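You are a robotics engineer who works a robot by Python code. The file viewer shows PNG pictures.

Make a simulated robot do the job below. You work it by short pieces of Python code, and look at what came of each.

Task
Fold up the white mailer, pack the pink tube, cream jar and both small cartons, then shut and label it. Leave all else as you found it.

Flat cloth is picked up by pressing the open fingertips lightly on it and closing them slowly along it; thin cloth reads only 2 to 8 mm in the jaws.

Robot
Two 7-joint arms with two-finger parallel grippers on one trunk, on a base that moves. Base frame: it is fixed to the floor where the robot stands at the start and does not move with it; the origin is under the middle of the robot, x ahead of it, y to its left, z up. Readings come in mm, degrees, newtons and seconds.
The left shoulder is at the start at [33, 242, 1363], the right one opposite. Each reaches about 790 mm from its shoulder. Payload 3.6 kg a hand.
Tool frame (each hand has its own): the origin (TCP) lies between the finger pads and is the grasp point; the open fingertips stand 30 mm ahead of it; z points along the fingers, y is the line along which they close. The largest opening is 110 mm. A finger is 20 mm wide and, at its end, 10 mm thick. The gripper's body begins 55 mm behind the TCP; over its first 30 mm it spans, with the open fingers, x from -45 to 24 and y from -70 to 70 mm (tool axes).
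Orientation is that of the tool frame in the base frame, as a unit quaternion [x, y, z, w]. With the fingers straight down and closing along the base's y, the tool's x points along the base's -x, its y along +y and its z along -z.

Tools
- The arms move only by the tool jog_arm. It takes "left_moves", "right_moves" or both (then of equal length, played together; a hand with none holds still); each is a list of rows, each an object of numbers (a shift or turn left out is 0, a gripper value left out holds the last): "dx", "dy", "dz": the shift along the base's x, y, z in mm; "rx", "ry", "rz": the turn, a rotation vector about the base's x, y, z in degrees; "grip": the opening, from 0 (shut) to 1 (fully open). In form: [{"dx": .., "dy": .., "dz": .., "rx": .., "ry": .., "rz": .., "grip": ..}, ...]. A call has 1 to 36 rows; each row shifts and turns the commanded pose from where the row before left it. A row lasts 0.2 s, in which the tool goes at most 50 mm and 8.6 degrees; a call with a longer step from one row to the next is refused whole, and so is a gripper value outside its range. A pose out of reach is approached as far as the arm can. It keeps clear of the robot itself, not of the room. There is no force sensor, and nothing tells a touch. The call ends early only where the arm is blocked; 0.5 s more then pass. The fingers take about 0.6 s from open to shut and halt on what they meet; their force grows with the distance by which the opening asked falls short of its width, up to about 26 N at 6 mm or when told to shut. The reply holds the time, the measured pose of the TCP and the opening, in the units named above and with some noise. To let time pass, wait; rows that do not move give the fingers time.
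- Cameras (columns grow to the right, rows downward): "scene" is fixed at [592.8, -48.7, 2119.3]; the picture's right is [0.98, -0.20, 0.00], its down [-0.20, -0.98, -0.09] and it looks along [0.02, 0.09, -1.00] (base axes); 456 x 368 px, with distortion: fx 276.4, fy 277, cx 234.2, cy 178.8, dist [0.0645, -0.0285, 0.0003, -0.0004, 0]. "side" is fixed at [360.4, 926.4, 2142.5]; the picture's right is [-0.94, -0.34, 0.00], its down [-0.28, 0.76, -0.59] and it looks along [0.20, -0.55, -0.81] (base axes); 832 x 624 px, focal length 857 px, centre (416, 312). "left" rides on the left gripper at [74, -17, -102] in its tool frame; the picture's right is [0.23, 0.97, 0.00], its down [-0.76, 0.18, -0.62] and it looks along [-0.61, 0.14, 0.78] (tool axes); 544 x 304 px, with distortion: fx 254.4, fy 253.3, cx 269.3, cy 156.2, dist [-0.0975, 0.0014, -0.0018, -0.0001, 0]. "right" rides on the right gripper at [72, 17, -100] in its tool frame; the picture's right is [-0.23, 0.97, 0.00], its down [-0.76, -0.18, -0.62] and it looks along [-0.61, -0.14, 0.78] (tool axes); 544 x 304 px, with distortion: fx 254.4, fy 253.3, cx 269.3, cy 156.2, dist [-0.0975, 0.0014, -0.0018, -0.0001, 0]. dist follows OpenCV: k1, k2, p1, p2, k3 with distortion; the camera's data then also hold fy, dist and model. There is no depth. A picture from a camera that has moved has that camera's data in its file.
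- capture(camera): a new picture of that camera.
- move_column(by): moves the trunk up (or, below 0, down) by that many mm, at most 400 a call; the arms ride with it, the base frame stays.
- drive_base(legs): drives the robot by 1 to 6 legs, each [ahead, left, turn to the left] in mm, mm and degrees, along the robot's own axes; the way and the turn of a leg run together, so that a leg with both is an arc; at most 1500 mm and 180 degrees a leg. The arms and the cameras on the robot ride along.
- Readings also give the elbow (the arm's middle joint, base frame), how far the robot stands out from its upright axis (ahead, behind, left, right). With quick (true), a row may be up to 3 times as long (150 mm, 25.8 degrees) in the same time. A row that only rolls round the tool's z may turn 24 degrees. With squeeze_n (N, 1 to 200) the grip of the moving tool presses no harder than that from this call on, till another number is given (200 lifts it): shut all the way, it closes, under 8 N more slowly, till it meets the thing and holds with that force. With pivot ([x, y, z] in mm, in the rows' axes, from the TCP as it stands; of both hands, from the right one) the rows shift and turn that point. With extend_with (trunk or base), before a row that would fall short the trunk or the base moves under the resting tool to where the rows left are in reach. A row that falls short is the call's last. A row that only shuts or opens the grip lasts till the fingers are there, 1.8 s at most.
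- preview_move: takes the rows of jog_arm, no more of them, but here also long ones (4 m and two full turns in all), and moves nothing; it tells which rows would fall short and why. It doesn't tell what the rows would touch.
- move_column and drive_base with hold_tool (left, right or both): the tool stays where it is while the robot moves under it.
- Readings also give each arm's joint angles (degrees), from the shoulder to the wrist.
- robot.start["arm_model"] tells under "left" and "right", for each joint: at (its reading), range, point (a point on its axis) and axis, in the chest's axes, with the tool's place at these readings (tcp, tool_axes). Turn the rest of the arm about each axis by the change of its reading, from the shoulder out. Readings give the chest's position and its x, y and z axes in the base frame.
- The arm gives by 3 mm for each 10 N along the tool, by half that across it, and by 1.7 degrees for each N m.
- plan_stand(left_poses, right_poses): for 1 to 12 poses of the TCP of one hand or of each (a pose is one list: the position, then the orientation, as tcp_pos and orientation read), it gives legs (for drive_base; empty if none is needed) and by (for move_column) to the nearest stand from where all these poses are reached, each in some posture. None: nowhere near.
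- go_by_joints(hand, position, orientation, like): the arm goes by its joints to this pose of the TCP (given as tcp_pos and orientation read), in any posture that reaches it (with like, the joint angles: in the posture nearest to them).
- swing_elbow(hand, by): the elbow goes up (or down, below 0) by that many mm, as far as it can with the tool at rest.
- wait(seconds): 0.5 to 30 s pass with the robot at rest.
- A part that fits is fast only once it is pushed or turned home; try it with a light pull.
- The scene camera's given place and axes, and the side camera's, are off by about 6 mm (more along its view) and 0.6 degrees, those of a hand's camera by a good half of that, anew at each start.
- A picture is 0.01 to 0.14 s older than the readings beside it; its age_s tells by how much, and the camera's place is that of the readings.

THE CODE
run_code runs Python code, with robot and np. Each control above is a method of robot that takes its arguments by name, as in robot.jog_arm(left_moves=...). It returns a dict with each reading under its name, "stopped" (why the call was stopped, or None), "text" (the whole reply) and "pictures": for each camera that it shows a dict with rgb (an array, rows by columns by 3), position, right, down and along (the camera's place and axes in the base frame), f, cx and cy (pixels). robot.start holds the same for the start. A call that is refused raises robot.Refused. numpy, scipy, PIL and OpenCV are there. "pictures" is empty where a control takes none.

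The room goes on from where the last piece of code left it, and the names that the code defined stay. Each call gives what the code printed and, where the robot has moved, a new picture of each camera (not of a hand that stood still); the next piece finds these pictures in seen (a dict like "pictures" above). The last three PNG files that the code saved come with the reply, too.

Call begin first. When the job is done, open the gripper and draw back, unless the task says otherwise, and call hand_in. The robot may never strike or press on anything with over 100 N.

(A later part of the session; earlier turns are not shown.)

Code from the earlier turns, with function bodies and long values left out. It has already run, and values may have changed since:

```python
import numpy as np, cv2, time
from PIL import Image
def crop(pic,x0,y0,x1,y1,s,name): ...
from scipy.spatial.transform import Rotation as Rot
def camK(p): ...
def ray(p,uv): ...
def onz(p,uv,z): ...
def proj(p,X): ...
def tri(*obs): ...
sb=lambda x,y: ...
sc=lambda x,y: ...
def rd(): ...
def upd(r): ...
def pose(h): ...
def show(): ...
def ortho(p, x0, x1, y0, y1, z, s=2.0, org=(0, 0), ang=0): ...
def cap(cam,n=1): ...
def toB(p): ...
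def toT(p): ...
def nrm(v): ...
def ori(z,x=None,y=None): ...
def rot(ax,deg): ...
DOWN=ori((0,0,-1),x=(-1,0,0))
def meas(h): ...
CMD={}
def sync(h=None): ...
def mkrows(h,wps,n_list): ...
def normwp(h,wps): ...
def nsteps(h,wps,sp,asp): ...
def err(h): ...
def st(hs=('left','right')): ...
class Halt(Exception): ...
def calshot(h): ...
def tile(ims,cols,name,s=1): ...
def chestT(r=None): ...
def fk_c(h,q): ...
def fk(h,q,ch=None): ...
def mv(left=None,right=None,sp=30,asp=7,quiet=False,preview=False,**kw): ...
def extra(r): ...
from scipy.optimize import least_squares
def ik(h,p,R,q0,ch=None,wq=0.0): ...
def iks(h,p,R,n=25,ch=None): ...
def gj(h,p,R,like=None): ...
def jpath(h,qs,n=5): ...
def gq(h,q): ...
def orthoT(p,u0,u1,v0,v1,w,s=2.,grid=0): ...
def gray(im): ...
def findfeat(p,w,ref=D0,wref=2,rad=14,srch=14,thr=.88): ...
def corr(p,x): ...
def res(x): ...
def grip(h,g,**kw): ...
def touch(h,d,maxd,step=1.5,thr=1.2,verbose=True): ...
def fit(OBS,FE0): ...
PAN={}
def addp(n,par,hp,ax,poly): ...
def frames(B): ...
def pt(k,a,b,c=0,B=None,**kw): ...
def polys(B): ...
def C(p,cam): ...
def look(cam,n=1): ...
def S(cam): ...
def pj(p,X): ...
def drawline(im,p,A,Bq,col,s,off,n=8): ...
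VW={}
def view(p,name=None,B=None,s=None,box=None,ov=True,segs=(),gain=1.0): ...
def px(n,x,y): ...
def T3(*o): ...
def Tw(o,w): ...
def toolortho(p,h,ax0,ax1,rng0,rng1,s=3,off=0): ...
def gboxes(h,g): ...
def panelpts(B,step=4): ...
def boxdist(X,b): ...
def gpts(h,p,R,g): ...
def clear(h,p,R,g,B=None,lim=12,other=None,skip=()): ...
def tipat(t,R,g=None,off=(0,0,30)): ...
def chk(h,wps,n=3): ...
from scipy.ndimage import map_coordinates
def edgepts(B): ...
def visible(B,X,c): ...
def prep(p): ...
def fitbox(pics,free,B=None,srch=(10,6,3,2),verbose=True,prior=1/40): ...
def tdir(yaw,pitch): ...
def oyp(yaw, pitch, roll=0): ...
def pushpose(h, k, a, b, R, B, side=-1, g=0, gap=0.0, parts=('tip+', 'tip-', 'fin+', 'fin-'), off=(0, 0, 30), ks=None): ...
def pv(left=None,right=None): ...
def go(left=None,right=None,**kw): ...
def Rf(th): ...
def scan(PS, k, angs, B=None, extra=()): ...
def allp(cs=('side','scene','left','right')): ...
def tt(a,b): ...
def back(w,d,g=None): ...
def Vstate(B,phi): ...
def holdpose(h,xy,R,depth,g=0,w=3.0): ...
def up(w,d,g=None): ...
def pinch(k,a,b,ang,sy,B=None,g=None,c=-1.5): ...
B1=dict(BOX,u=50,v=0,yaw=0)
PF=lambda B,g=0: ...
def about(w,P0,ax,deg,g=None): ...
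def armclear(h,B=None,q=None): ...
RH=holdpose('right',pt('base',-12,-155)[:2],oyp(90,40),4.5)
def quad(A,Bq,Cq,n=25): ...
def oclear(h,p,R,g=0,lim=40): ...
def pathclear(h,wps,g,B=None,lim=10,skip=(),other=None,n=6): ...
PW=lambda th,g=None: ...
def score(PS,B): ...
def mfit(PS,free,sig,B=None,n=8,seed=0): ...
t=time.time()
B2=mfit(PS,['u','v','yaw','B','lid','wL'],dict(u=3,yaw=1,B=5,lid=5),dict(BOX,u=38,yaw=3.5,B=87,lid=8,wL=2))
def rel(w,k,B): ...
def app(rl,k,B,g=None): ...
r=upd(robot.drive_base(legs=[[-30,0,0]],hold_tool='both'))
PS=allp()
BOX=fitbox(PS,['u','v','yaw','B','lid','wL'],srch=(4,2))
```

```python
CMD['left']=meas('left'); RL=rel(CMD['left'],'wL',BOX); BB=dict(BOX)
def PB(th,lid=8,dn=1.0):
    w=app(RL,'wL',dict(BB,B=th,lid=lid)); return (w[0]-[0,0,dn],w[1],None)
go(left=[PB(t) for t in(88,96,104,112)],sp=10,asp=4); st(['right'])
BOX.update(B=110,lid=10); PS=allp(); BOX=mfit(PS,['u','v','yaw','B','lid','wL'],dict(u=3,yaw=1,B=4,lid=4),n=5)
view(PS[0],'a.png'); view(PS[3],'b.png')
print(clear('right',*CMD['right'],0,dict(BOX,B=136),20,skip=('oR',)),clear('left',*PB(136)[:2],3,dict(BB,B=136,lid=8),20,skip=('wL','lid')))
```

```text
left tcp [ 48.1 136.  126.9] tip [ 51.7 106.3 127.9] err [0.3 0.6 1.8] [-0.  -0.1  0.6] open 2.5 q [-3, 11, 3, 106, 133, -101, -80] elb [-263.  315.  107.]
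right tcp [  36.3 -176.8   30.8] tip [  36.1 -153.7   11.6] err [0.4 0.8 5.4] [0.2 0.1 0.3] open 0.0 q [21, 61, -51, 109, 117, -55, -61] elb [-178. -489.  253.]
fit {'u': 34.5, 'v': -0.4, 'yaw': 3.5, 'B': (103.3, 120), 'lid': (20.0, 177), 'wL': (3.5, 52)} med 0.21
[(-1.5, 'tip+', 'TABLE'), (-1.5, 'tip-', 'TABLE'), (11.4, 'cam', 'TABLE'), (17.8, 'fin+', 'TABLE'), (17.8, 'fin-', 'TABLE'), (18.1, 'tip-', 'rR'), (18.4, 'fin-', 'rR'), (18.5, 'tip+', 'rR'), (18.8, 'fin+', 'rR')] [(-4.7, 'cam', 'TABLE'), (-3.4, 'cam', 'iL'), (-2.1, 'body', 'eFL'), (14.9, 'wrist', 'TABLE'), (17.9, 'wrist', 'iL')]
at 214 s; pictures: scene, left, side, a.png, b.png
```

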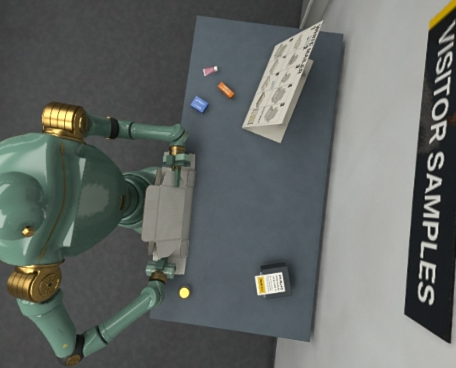

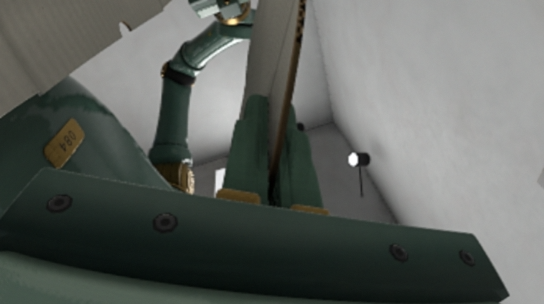

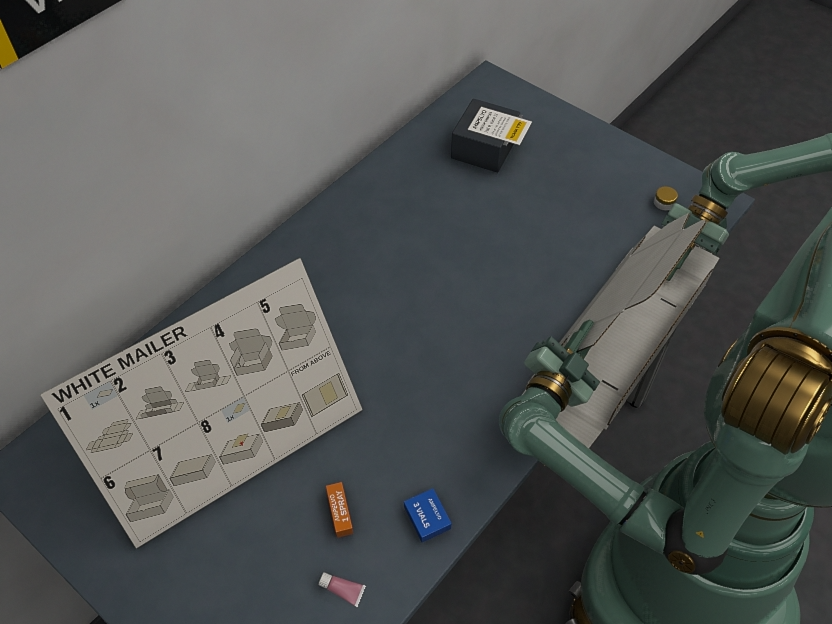

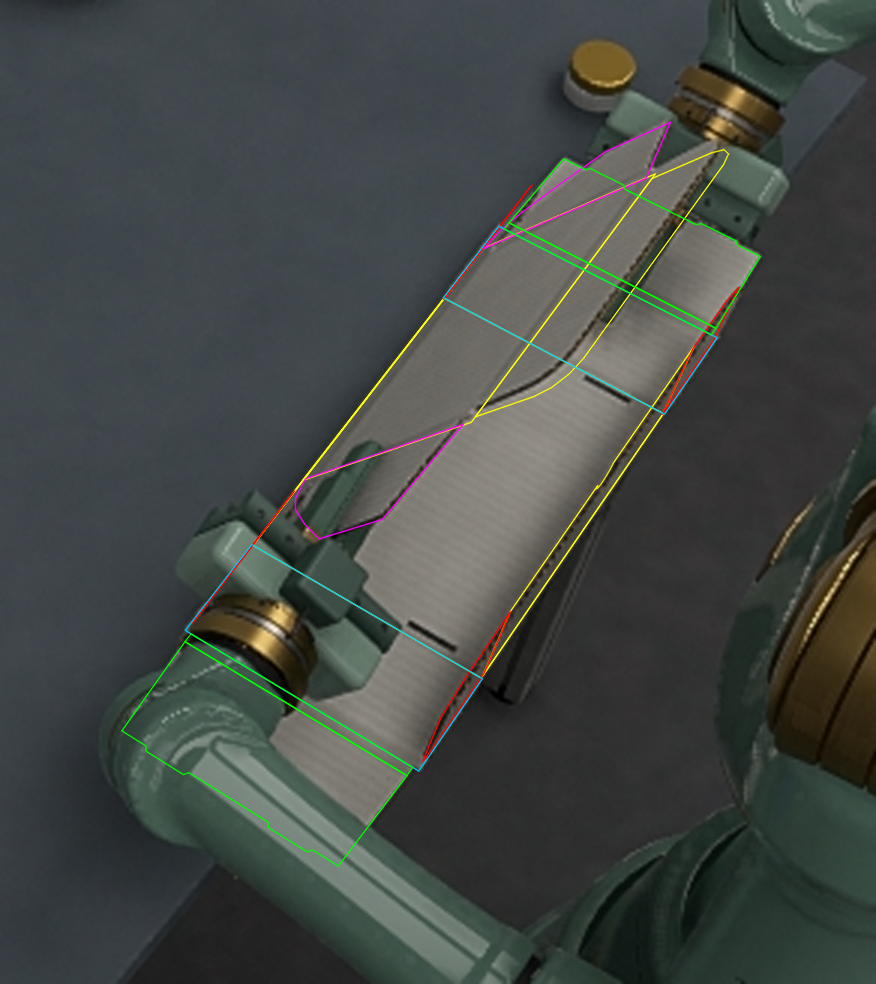

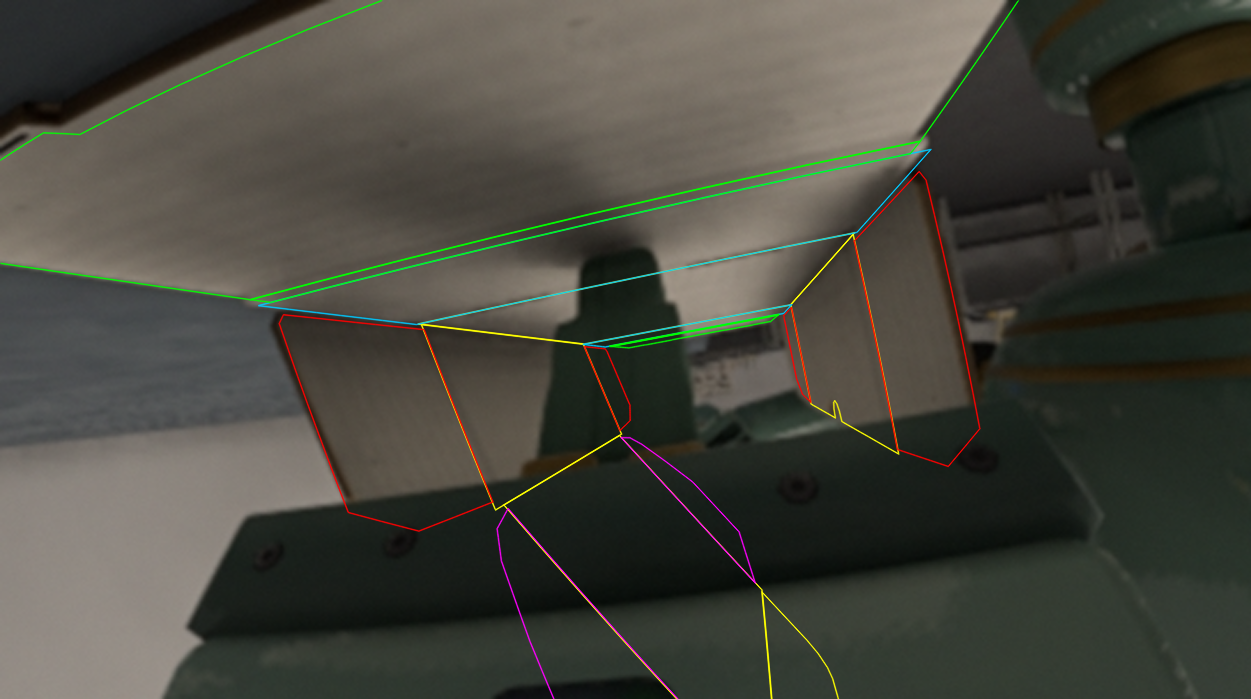

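```python
BB=dict(BOX,B=104.5,lid=17); RL=rel(meas('left'),'wL',BB); print(RL[0],RL[1].as_matrix().round(2), RL[0]+RL[1].apply([0,0,30]))
def PB(th,lid=5,wl=-10,dn=1.0):
    w=app(RL,'wL',dict(BB,B=th,lid=lid,wL=wl)); return (w[0]-[0,0,dn],w[1],None)
for th in(118,128,138): print(th,PB(th)[0],clear('left',*PB(th)[:2],3,dict(BB,B=th,lid=5,wL=-10),20,skip=('wL','lid')),pt('tuck',370,0,B=dict(BB,B=th,lid=8)))
print(pv(left=[PB(112,10,-3),PB(118),PB(128),PB(138)]))
```

```text
[215.  135.5   2.4] [[-1. -0. -0.]
 [ 0.  0. -1.]
 [ 0. -1. -0.]] [215.  105.5   2.2]
118 [ 36.2 135.5 122.3] [] [-51.5  -5.6 245.3]
128 [ 16.4 134.3 108.7] [] [-91.   -7.9 213.3]
138 [ -0.8 133.3  92. ] [(14.1, 'cam', 'iL'), (15.4, 'cam', 'TABLE'), (15.7, 'body', 'eFL')] [-124.4  -10.   174.8]
every row is in reach
at 214 s; pictures: scene, side
```

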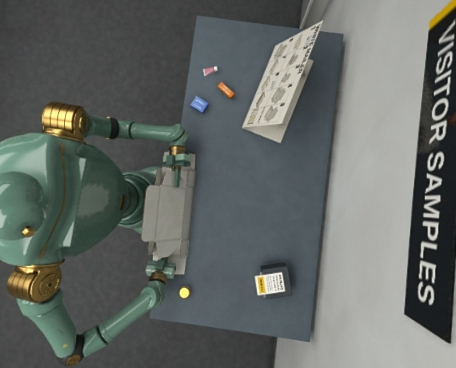

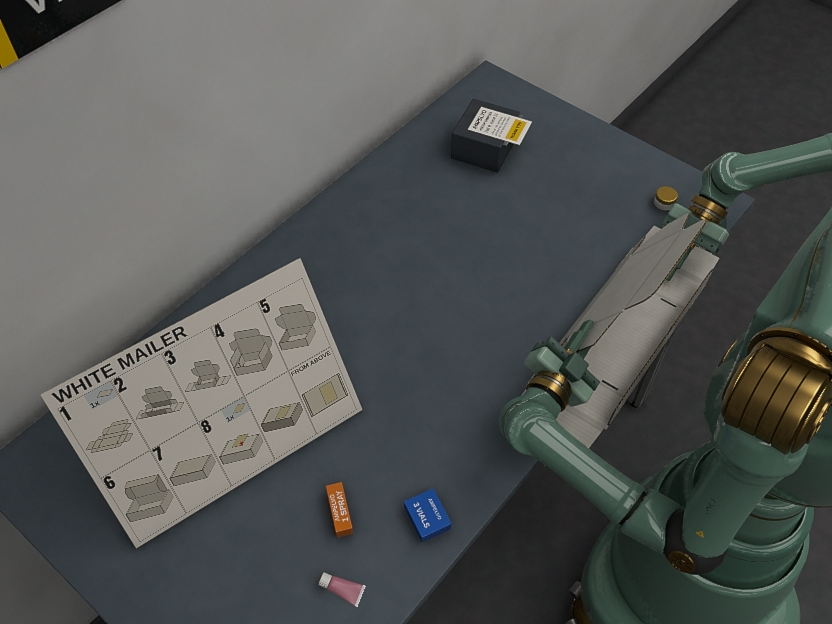

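```python
go(left=[PB(112,10,-3),PB(118),PB(123),PB(128)],sp=10,asp=4); st(['right'])
BOX.update(B=124,lid=10,wL=-8); PS=allp(); BOX=mfit(PS,['u','v','yaw','B','lid','wL','tuck'],dict(u=3,yaw=1,B=4,lid=4),n=6)
view(PS[0],'a.png'); view(PS[3],'b.png')
```

```text
left tcp [ 15.  132.5 109.9] tip [ 13.2 102.8 106.6] err [-1.3 -1.8  1.2] [-0.3 -0.5 -0.1] open 2.5 q [-3, 15, 0, 108, 134, -110, -86] elb [-261.  339.  109.]
right tcp [  36.1 -176.9   30.7] tip [  36.  -153.9   11.5] err [0.3 0.6 5.3] [0.2 0.  0.2] open 0.0 q [21, 61, -51, 109, 117, -55, -60] elb [-175. -491.  251.]
fit {'u': 32.7, 'v': -1.4, 'yaw': 3.5, 'B': (129.0, 151), 'lid': (3.6, 174), 'wL': (-12.0, 42), 'tuck': (-2.8, 91)} med 0.17
at 217 s; pictures: scene, left, side, a.png, b.png
```

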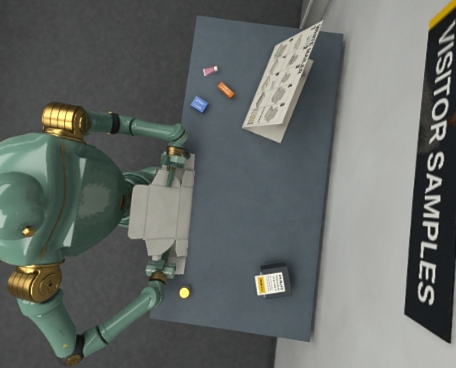

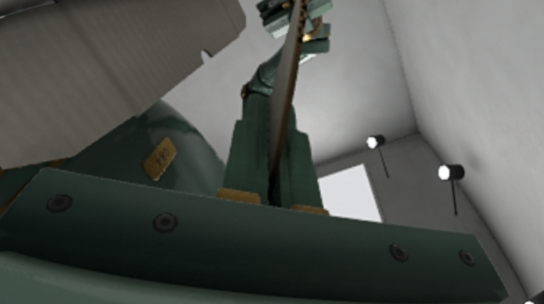

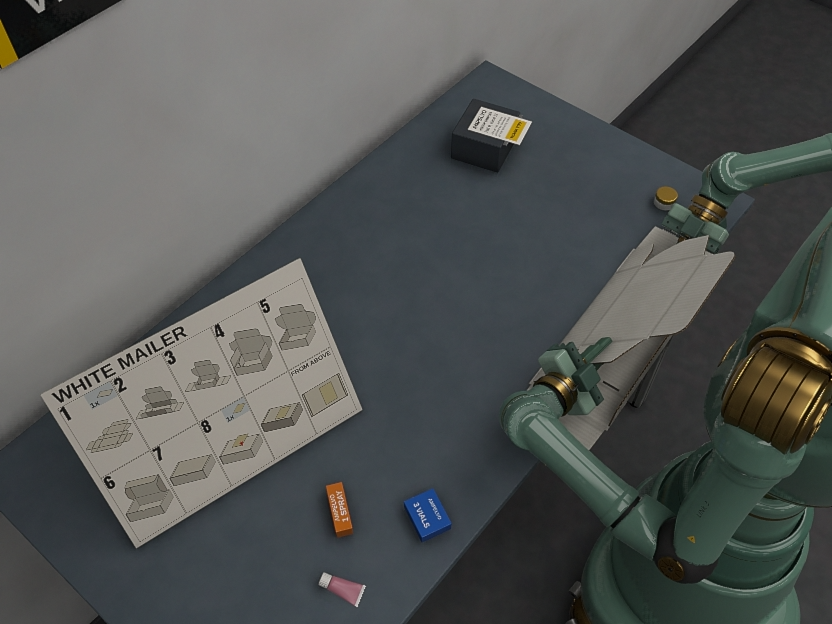

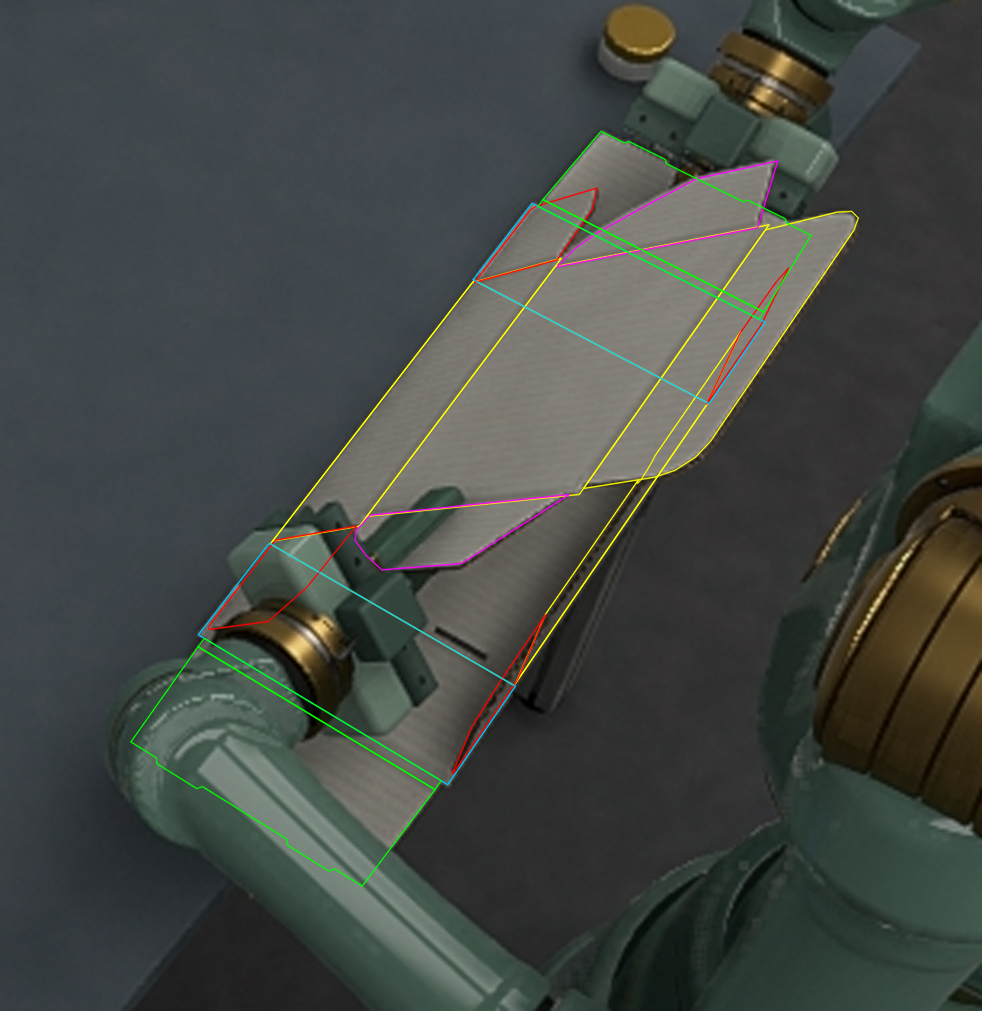

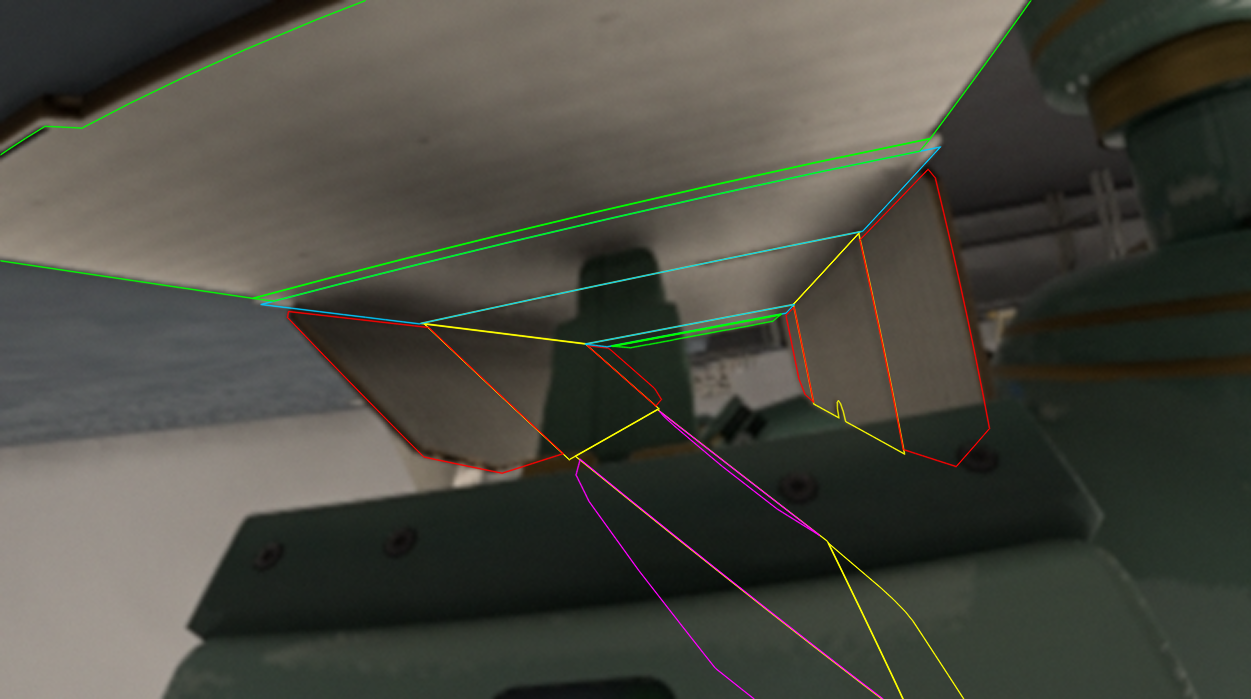

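```python
go(left=[PB(131.5)],sp=10,asp=4)
BB=dict(BOX); RL=rel(PB(128,5,-10,0),'wL',BB)
go(left=[PB(120,4,-8,0),PB(110,2,-5,0),PB(100,0,-2,0),PB(89,0,0,0)],sp=12,asp=4)
grip('left',40)
BOX.update(B=89,lid=0,wL=0,tuck=0); PS=allp(); BOX=mfit(PS,['u','v','yaw','B','lid','wL','F'],dict(u=2,yaw=1,B=3,lid=3),n=5)
view(PS[0],'a.png'); view(PS[3],'b.png')
```

```text
left tcp [ 10.4 133.2 104.4] tip [  8.8 103.4 101. ] err [ 0.4 -0.8  1.2] [-0.6 -0.4 -0. ] open 2.5 q [-4, 14, 1, 109, 134, -111, -90] elb [-268.  330.  106.]
left tcp [102.7 138.2 142.1] tip [105.8 108.4 141.9] err [ 1.2 -0.4  1.3] [0.1 0.1 0.1] open 2.5 q [8, 18, -4, 99, 134, -93, -49] elb [-207.  351.  116.]
fit {'u': 28.6, 'v': -1.5, 'yaw': 4.4, 'B': (89.1, 105), 'lid': (-0.3, 120), 'wL': (1.0, 64), 'F': (89.6, 98)} med 0.23
at 221 s; pictures: scene, left, side, a.png, b.png
```

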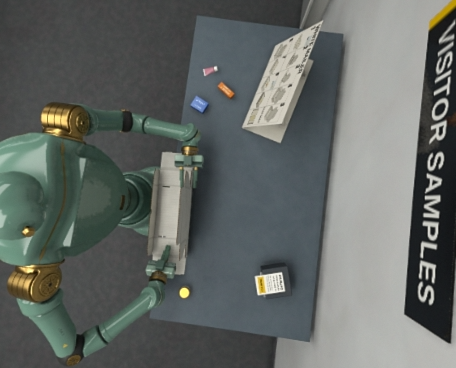

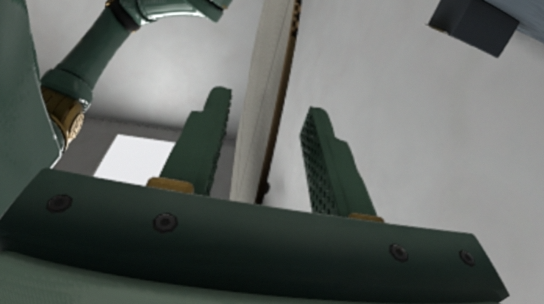

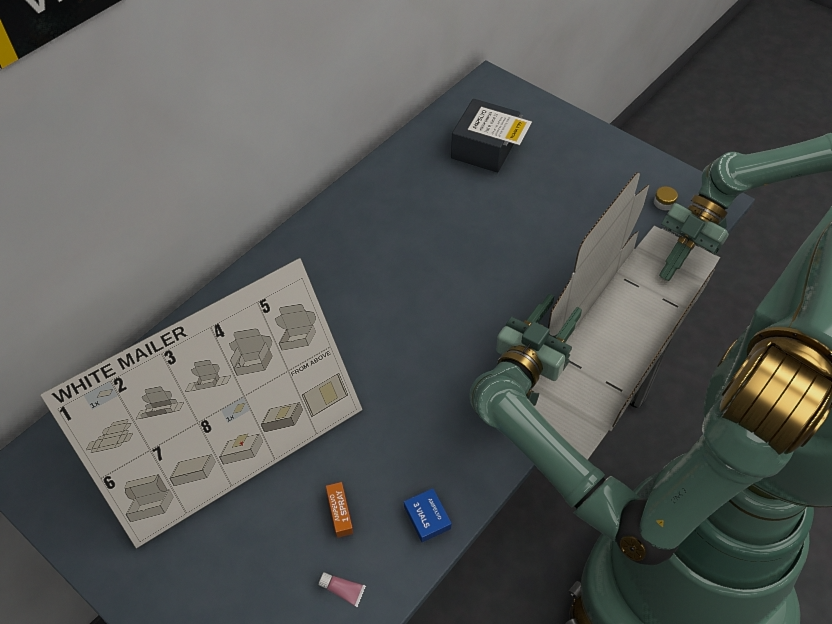

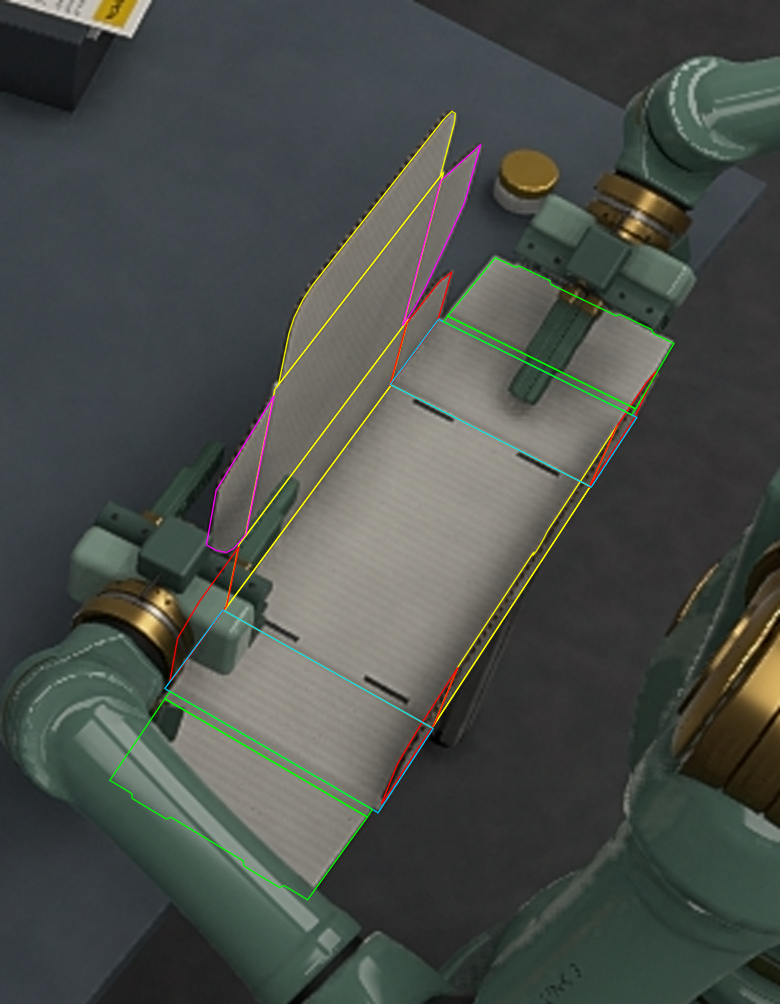

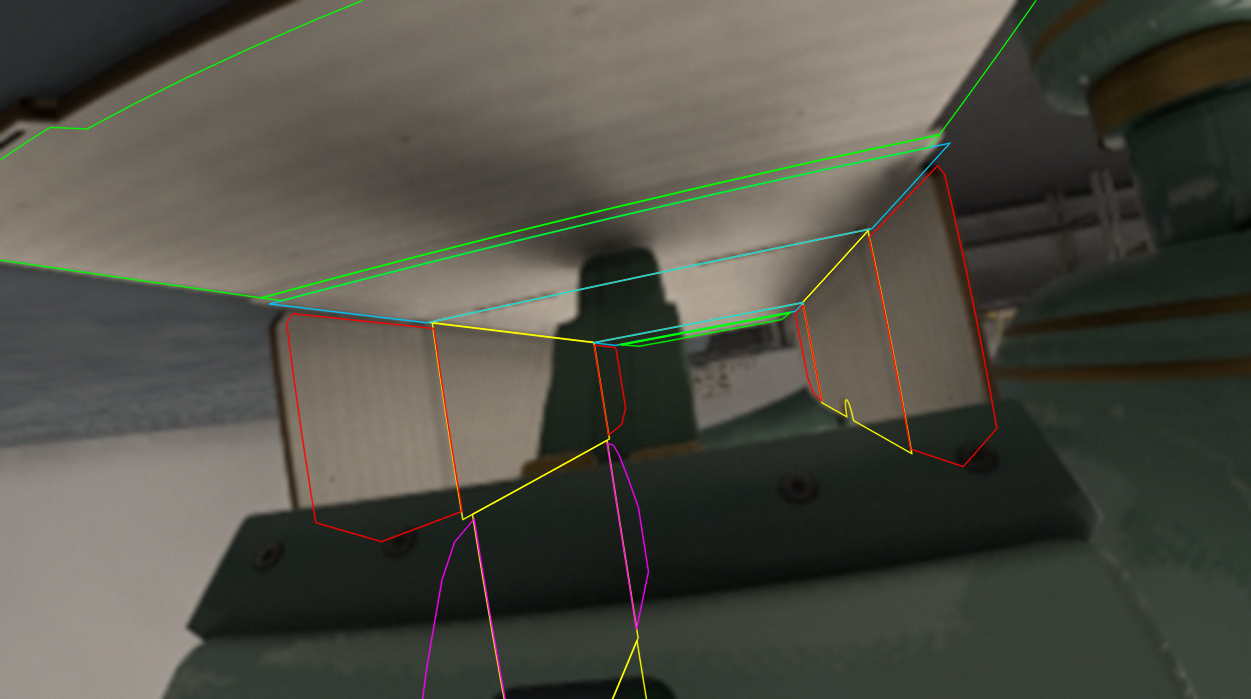

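```python
w=(*CMD['left'],40)
go(left=[back(w,85),tipat((60,250,190),oyp(-90,35),40)])
EDG=[]
hinges=[(P['par'],P['hp'],P['ax']) for k,P in PAN.items() if P['par']]+[(k,P['hp'],P['ax']) for k,P in PAN.items() if P['par']]
for k,P in PAN.items():
    pl=P['poly']; area=np.sum(pl[:,0]*np.roll(pl[:,1],-1)-np.roll(pl[:,0],-1)*pl[:,1])
    for i in range(len(pl)):
        A,Bq=pl[i],pl[(i+1)%len(pl)]; L=np.linalg.norm(Bq-A)
        if L<12: continue
        d=(Bq-A)/L; nin=np.array([-d[1],d[0],0])*np.sign(area); mid=(A+Bq)/2
        ish=any(kk==k and abs(abs(d@ax)-1)<1e-3 and np.linalg.norm(np.cross(mid-hp,ax))<3.5 for kk,hp,ax in hinges)
        n=max(2,int(L/(12 if ish else 6)))
        for s in (np.arange(n)+.5)/n: EDG.append((k,A+(Bq-A)*s,d,nin,0 if ish else 1))
for sa in(1,-1):
  for sb_ in(1,-1):
    for t in(-10,0,10):
        for e in(1,-1): EDG.append(('base',np.array([sa*40.5+t,sb_*112.3+e*2.2,0]),np.array([1.,0,0]),np.array([0,e,0.]),1))
    for e in(1,-1):
        for rep in range(2): EDG.append(('base',np.array([sa*40.5+e*16,sb_*112.3,0]),np.array([0,1.,0]),np.array([e,0,0.]),1))
EK=np.array([e[0] for e in EDG]);EP=np.array([e[1] for e in EDG]);ED=np.array([e[2] for e in EDG]);EN=np.array([e[3] for e in EDG]);EF=np.array([e[4] for e in EDG])
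EM={k:np.where(EK==k)[0] for k in PAN}
def edgepts(B,c=None,Fm=None,sides=None):
    Fm=Fm or frames(B); X=np.zeros_like(EP);D=np.zeros_like(EP);N=np.zeros_like(EP);sd={}
    for k in PAN:
        m=EM[k]; R,t=Fm[k]
        sd[k]=sides[k] if sides else (0. if c is None or (c-t)@R[:,2]>-1.5 else -3.)
        X[m]=(EP[m]+[0,0,sd[k]])@R.T+t; D[m]=ED[m]@R.T; N[m]=EN[m]@R.T
    return X,D,N,sd
def visible(B,X,c,Fm=None):
    Fm=Fm or frames(B); vis=np.ones(len(X),bool)
    for k,P in PAN.items():
        R,t=Fm[k]; cl=(c-t)@R+[0,0,1.5]; Xl=(X-t)@R+[0,0,1.5]
        s=cl[2]/(cl[2]-Xl[:,2]+1e-9); I=cl+(Xl-cl)*s[:,None]
        lo,hi=P['poly'].min(0)-2,P['poly'].max(0)+2
        m=(s>0)&(s<1)&(np.abs(Xl[:,2])>2.0)&(I[:,0]>lo[0])&(I[:,0]<hi[0])&(I[:,1]>lo[1])&(I[:,1]<hi[1])
        if m.any():
            pl=P['poly'][:,:2].astype(np.float32)
            ins=np.array([cv2.pointPolygonTest(pl,(float(a),float(b)),True)>-1 for a,b in I[m,:2]])
            vis[np.where(m)[0][ins]]=False
    return vis
def prep(p):
    if '_g2' not in p:
        f=cv2.GaussianBlur(p['rgb'].astype(np.float32),(0,0),.6); p['_g']=p['_g2']=f.mean(2)
        r,g,b=f[...,0],f[...,1],f[...,2]
        bad=cv2.morphologyEx(((g-(r+b)/2>0.06*g+1)&(g>r*1.06)).astype(np.uint8),cv2.MORPH_OPEN,np.ones((2,2),np.uint8))
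        bad|=cv2.morphologyEx(((r-b)>0.5*r+5).astype(np.uint8),cv2.MORPH_OPEN,np.ones((4,4),np.uint8))
        p['_bad']=cv2.dilate(bad,np.ones((5,5),np.uint8))
smp=lambda Q,im,o=1: map_coordinates(im,[Q[...,1],Q[...,0]],order=o,mode='nearest')
def edgeproj(p,B):
    prep(p); H,W=p['_g'].shape; c=toT(p['position']); Fm=frames(B); X,D,N,sd=edgepts(B,c,Fm)
    Yc=(toB(X)-p['position'])@np.array([p['right'],p['down'],p['along']]).T
    ok=(Yc[:,2]>25)&(np.linalg.norm(Yc[:,:2],axis=1)<1.5*Yc[:,2])
    ok[ok]=visible(B,X[ok],c,Fm)
    uv=pj(p,X); d=pj(p,X+D)-uv; dl=np.linalg.norm(d,axis=1); d/=dl[:,None]+1e-9; n=np.c_[-d[:,1],d[:,0]]
    wi=((pj(p,X+N)-uv)*n).sum(1); n*=np.sign(wi)[:,None]; sc=p['f']/np.maximum(Yc[:,2],25)
    ok&=(uv[:,0]>4)&(uv[:,0]<W-4)&(uv[:,1]>4)&(uv[:,1]<H-4)&(dl>0.15*sc)&(np.abs(wi)*50>2.0)
    return np.where(ok)[0],uv,n,sc,sd
def fitbox(pics,free,B=None,srch=(8,5,3,2),verbose=True,prior=1/40):
    B=dict(B or BOX); B0=dict(B)
    for rad in srch:
        M=[]
        for p in pics:
            idx,uv,n,sc,sd=edgeproj(p,B)
            if not len(idx): continue
            rp=np.maximum(1.5,rad*sc[idx]); ts=np.linspace(-1,1,31)[None]*rp[:,None]
            Q=uv[idx,None]+n[idx,None]*ts[...,None]
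            a=smp(Q+n[idx,None]*.8,p['_g']); b=smp(Q-n[idx,None]*.8,p['_g']); G=np.where(EF[idx,None]==1,a-b,np.abs(a-b))
            G2=G*(1-.3*np.abs(np.linspace(-1,1,31)))[None]; j=G2.argmax(1); ar=np.arange(len(idx)); Qm=Q[ar,j]
            good=(G[ar,j]>5)&(j>0)&(j<30)&(smp(Qm,p['_bad'],0)==0)&(np.maximum(a,b)[ar,j]>55)
            wt=np.minimum(1,G[ar,j]/20)/np.maximum(1,sc[idx]*.8)
            if good.any(): M.append((p,idx[good],Qm[good],n[idx][good],wt[good],sd))
        def res(x):
            Bx=dict(B,**dict(zip(free,x))); Fm=frames(Bx)
            return np.concatenate([((pj(p,edgepts(Bx,None,Fm,sd)[0][i])-Q)*n).sum(1)*w for p,i,Q,n,w,sd in M]+[(x-np.array([B0[k] for k in free]))*prior])
        s=least_squares(res,np.array([B[k] for k in free],float),loss='cauchy',f_scale=max(.6,rad/6),max_nfev=10)
        B.update(dict(zip(free,map(float,s.x))))
    if verbose:
        cnt={k:int(sum((EK[i]==k).sum() for p,i,*_ in M)) for k in PAN}
        print('fit',{k:(round(B[k],1),cnt[k]) if k in cnt else round(B[k],1) for k in free},'med',round(float(np.median(np.abs(s.fun))),2))
    return B
def score(PS,B,sub=None):
    s=0
    for p in PS:
        idx,uv,n,sc,sd=edgeproj(p,B)
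        if sub is not None: idx=idx[np.isin(EK[idx],sub)]
        if not len(idx): continue
        e=np.maximum(1.2,sc[idx])[:,None]
        a,b=smp(uv[idx]+e*n[idx],p['_g']),smp(uv[idx]-e*n[idx],p['_g']); G=np.where(EF[idx]==1,a-b,.5*np.abs(a-b))
        s+=np.sum(np.clip(G,0,40)*(smp(uv[idx],p['_bad'],0)==0)*(np.maximum(a,b)>55))
    return s
def scan(PS,k,angs,B=None,tie=()):
    B=B or BOX; sub=[k]
    for j,P in PAN.items():
        if P['par'] in sub: sub.append(j)
    out=[score(PS,dict(B,**{kk:a for kk in (k,)+tuple(tie)}),sub) for a in angs]
    return float(angs[int(np.argmax(out))])
def polys(B,c=None):
    Fm=frames(B); out={}
    for k in PAN:
        R,t=Fm[k]; sd=0. if c is None or (c-t)@R[:,2]>-1.5 else -3.
        out[k]=(PAN[k]['poly']+[0,0,sd])@R.T+t
    return out
def view(p,name=None,B=None,s=None,box=None,ov=True,segs=(),gain=1.0):
    B=B or BOX; H,W=p['rgb'].shape[:2]; c=toT(p['position']); PL=polys(B,c)
    if box is None:
        if p['cam'] in('left','right'): box=(0,0,W,H)
        else:
            uv=pj(p,np.vstack(list(PL.values()))); m=35 if p['cam']=='side' else 15
            box=(max(0,int(uv[:,0].min()-m)),max(0,int(uv[:,1].min()-m)),min(W,int(uv[:,0].max()+m)),min(H,int(uv[:,1].max()+m)))
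    s=s or round(min(1100/(box[2]-box[0]),850/(box[3]-box[1])),1)
    im=cv2.resize(np.asarray(p['rgb'])[box[1]:box[3],box[0]:box[2]],None,fx=s,fy=s,interpolation=cv2.INTER_CUBIC)
    if gain!=1: im=np.clip(im.astype(float)*gain,0,255).astype(np.uint8)
    if ov:
        Fm=frames(B)
        for k,X in PL.items():
            col={'e':(255,0,0),'w':(255,0,255),'i':(0,255,0),'o':(0,200,255),'r':(0,255,0)}.get(k[0],(255,255,0))
            for i in range(len(X)):
                A,Bq=X[i],X[(i+1)%len(X)]; n=max(2,int(np.linalg.norm(A-Bq)/8)); Ls=np.linspace(A,Bq,n+1); vis=visible(B,(Ls[1:]+Ls[:-1])/2,c,Fm)
                for j in np.where(vis)[0]: drawline(im,p,Ls[j],Ls[j]*.35+Ls[j+1]*.65,col,s,np.array(box[:2]),2)
    for A,Bq in segs: drawline(im,p,np.array(A,float),np.array(Bq,float),(255,128,0),s,np.array(box[:2]))
    if name: Image.fromarray(im).save(name); VW[name[0]]=(p,box,s)
    return im
PS=allp(); BOX=fitbox(PS,['u','v','yaw','B','lid','wL','wR','tuck','F','eBL','eBR'])
view(PS[0],'a.png'); view(PS[2],'b.png'); view(PS[3],'c.png')
```

```text
left tcp [ 59.1 274.3 208.6] tip [ 59.3 249.7 191.5] err [-0.9 -0.2  1.4] [-0.3 -0.3  0.4] open 40.3 q [10, 54, 0, 116, 140, -102, -30] elb [-207.  509.  230.]
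fit {'u': 29.5, 'v': -4.1, 'yaw': 4.5, 'B': (89.0, 71), 'lid': (-0.1, 76), 'wL': (2.3, 85), 'wR': (1.3, 61), 'tuck': (1.0, 68), 'F': (88.7, 119), 'eBL': (0.8, 35), 'eBR': (-0.0, 65)} med 0.25
at 223 s; pictures: scene, left, side, a.png, b.png, c.png
```

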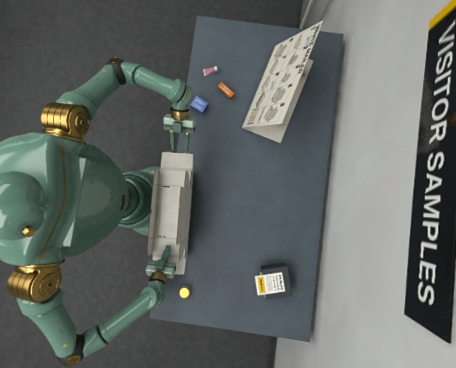

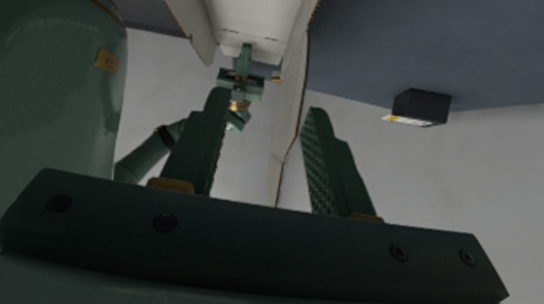

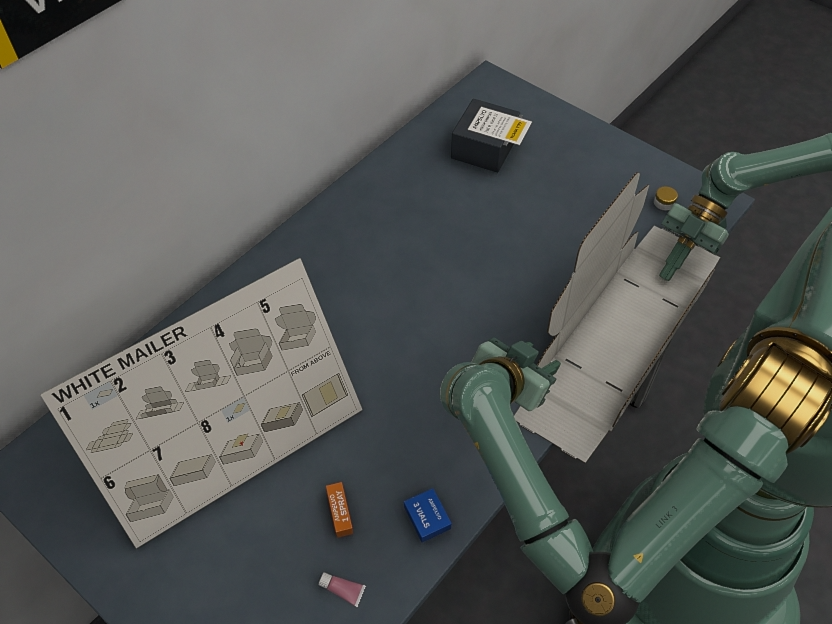

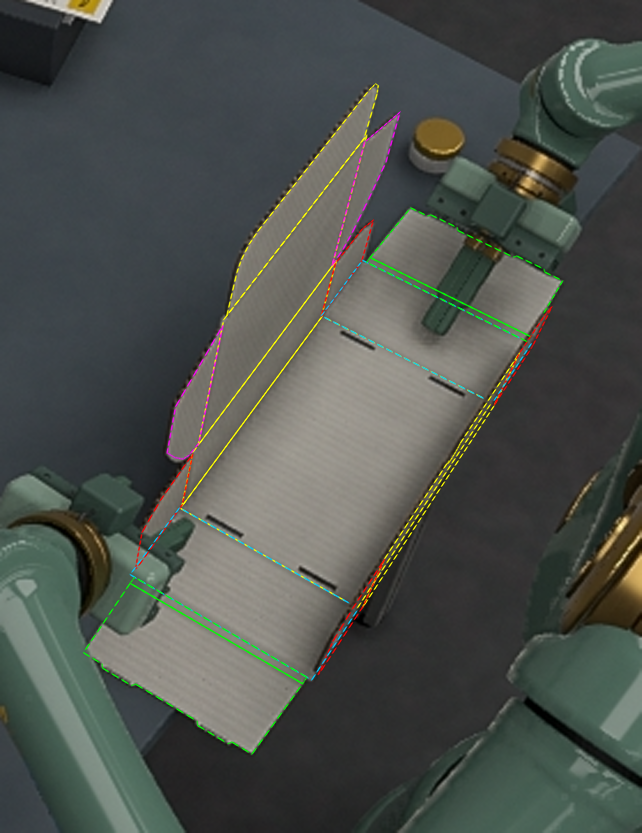

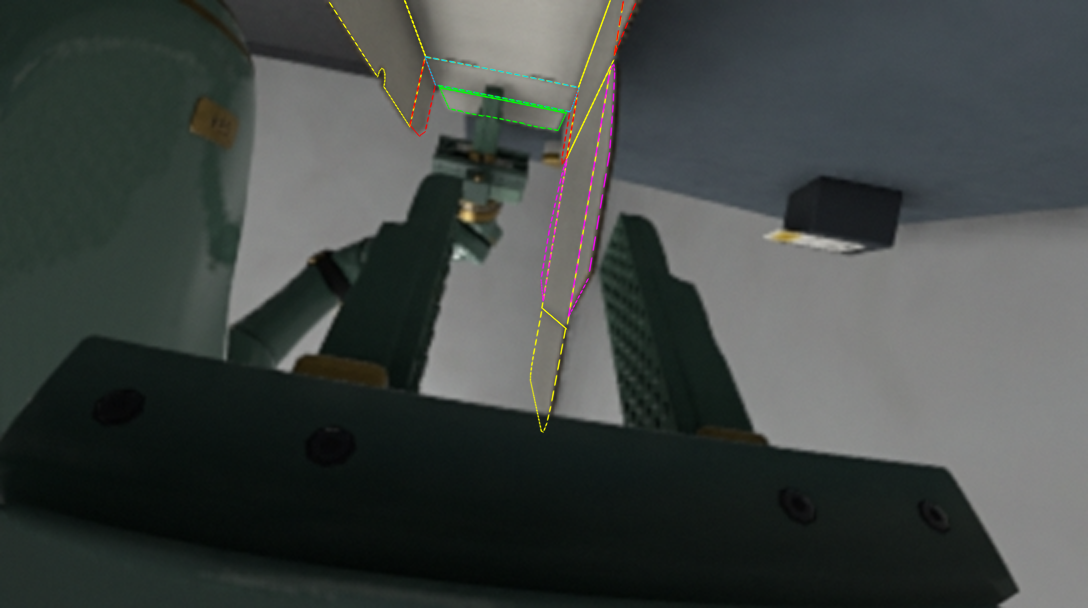

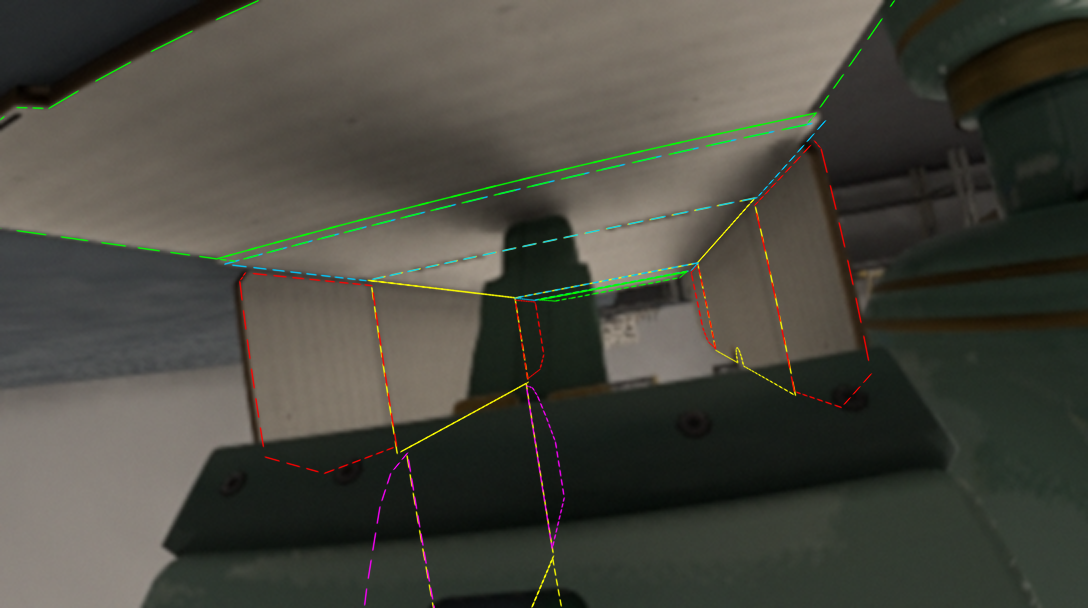

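```python
def frames(B):
    Rb=Rot.from_euler('ZYX',[B['yaw'],B['pitch'],B['roll']],degrees=True).as_matrix()
    Fm={'base':(Rb,np.array([B['u'],B['v'],B['w']]))}
    for k,P in PAN.items():
        if k=='base': continue
        R,t=Fm[P['par']]; Ri=cv2.Rodrigues(P['ax']*np.radians(B[k]))[0]; hp=P['hp']+[0,0,B.get('hc',0)]
        Fm[k]=(R@Ri,R@(hp-Ri@hp)+t)
    return Fm
BOX['hc']=0.
fr=['u','v','yaw','B','lid','wL','wR','tuck','F','eBL','eBR','eFL','eFR']
for hc in(0,-1.5,-3):
    Bq=fitbox(PS,fr,dict(BOX,hc=hc),(4,3,2)); print(hc,score(PS,Bq),[round(score([p],Bq)) for p in PS])
Bq=fitbox(PS,fr+['hc'],dict(BOX,hc=-1.5),(4,3,2))
view(PS[3],'c.png',Bq)
```

```text
fit {'u': 29.3, 'v': -4.3, 'yaw': 4.5, 'B': (88.9, 69), 'lid': (0.0, 76), 'wL': (2.2, 86), 'wR': (1.3, 60), 'tuck': (1.0, 68), 'F': (88.7, 119), 'eBL': (0.8, 31), 'eBR': (-0.1, 65), 'eFL': (1.1, 38), 'eFR': (1.9, 38)} med 0.24
0 24215.611 [11268, 6196, 3990, 2761]
fit {'u': 29.2, 'v': -4.4, 'yaw': 4.5, 'B': (87.7, 78), 'lid': (1.1, 79), 'wL': (2.3, 88), 'wR': (1.3, 58), 'tuck': (1.0, 68), 'F': (86.6, 77), 'eBL': (0.0, 26), 'eBR': (-0.8, 53), 'eFL': (1.2, 22), 'eFR': (1.6, 36)} med 0.24
-1.5 23525.383 [10791, 6097, 4043, 2593]
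fit {'u': 29.2, 'v': -4.5, 'yaw': 4.5, 'B': (86.6, 72), 'lid': (2.1, 78), 'wL': (2.4, 86), 'wR': (1.1, 60), 'tuck': (0.9, 70), 'F': (84.6, 77), 'eBL': (-0.9, 20), 'eBR': (-1.2, 43), 'eFL': (1.4, 10), 'eFR': (1.5, 35)} med 0.23
-3 22986.941 [10598, 5811, 4052, 2525]
fit {'u': 29.2, 'v': -4.3, 'yaw': 4.5, 'B': (88.2, 75), 'lid': (0.6, 78), 'wL': (2.2, 89), 'wR': (1.3, 57), 'tuck': (1.1, 69), 'F': (87.9, 92), 'eBL': (0.1, 30), 'eBR': (-0.6, 59), 'eFL': (1.0, 42), 'eFR': (1.6, 36), 'hc': -0.8} med 0.24
at 223 s; pictures: c.png
```

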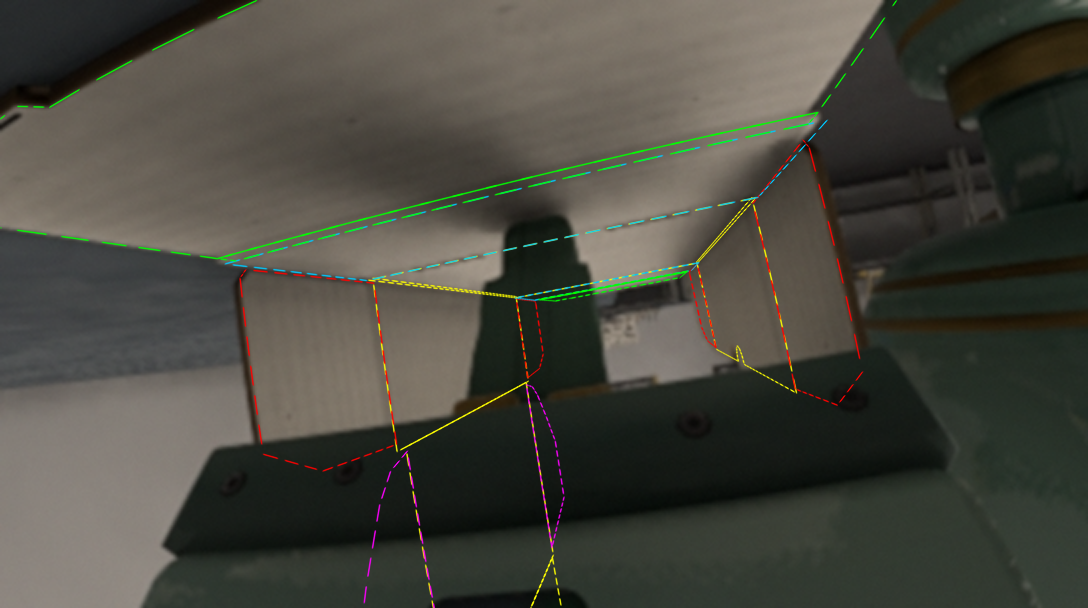

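```python
BOX=Bq
for k in('eBL','eBR','eFL','eFR'): BOX[k]=0.
W=[back(PF(BOX,34),80),PF(BOX,34)]
print(pathclear('left',W,34))
go(left=W[:1]); go(left=W[1:],sp=15); print(grip('left',0))
W=[up((*CMD['right'],0),40),tipat((25,-170,130),oyp(70,55)),tipat((35,-90,130),DOWN,90),tipat((39,-45,110),DOWN,90)]
print(pathclear('right',W,0,skip=('oR',),other=PF(BOX,3)))
go(right=W)
B1=dict(BOX,u=44,v=0,yaw=0)
go(left=[up(PF(BOX),1),up(PF(B1),1),PF(B1)],sp=10)
BOX=B1; PS=allp(); BOX=fitbox(PS,['u','v','yaw','B','lid','F'])
def HB(h,a,b,g=90,d=6): 
    R=rot('w',BOX['yaw'])*DOWN; return holdpose(h,pt('base',a,b)[:2],R,d,g)
RH=HB('right',-5,-45); go(right=[up(RH,16)]); go(right=[RH],sp=8)
view(PS[0],'a.png')
```

```text
[(8.0, 'cam', 'eFL'), (8.6, 'body', 'F'), (9.6, 'body', 'eFL')]
Traceback (most recent call last):
  File "code49", line 6, in <module>
    go(left=W[:1]); go(left=W[1:],sp=15); print(grip('left',0))
    ~~^^^^^^^^^^^^
  File "code25", line 9, in go
    if 'every row is in reach' not in t: raise Halt('preview: '+t)
                                         ^^^^^^^^^^^^^^^^^^^^^^^^^
Halt: preview: left hand would fall short: row 2 (row 2: joint 4 at its end (1 is at the shoulder); short by 24.0 mm and 1.0 degrees; the last pose is in reach with the trunk moved by 50.0 mm; with extend_with the robot looks for a place from which the rows are in reach)
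at 223 s; pictures: scene, side
```

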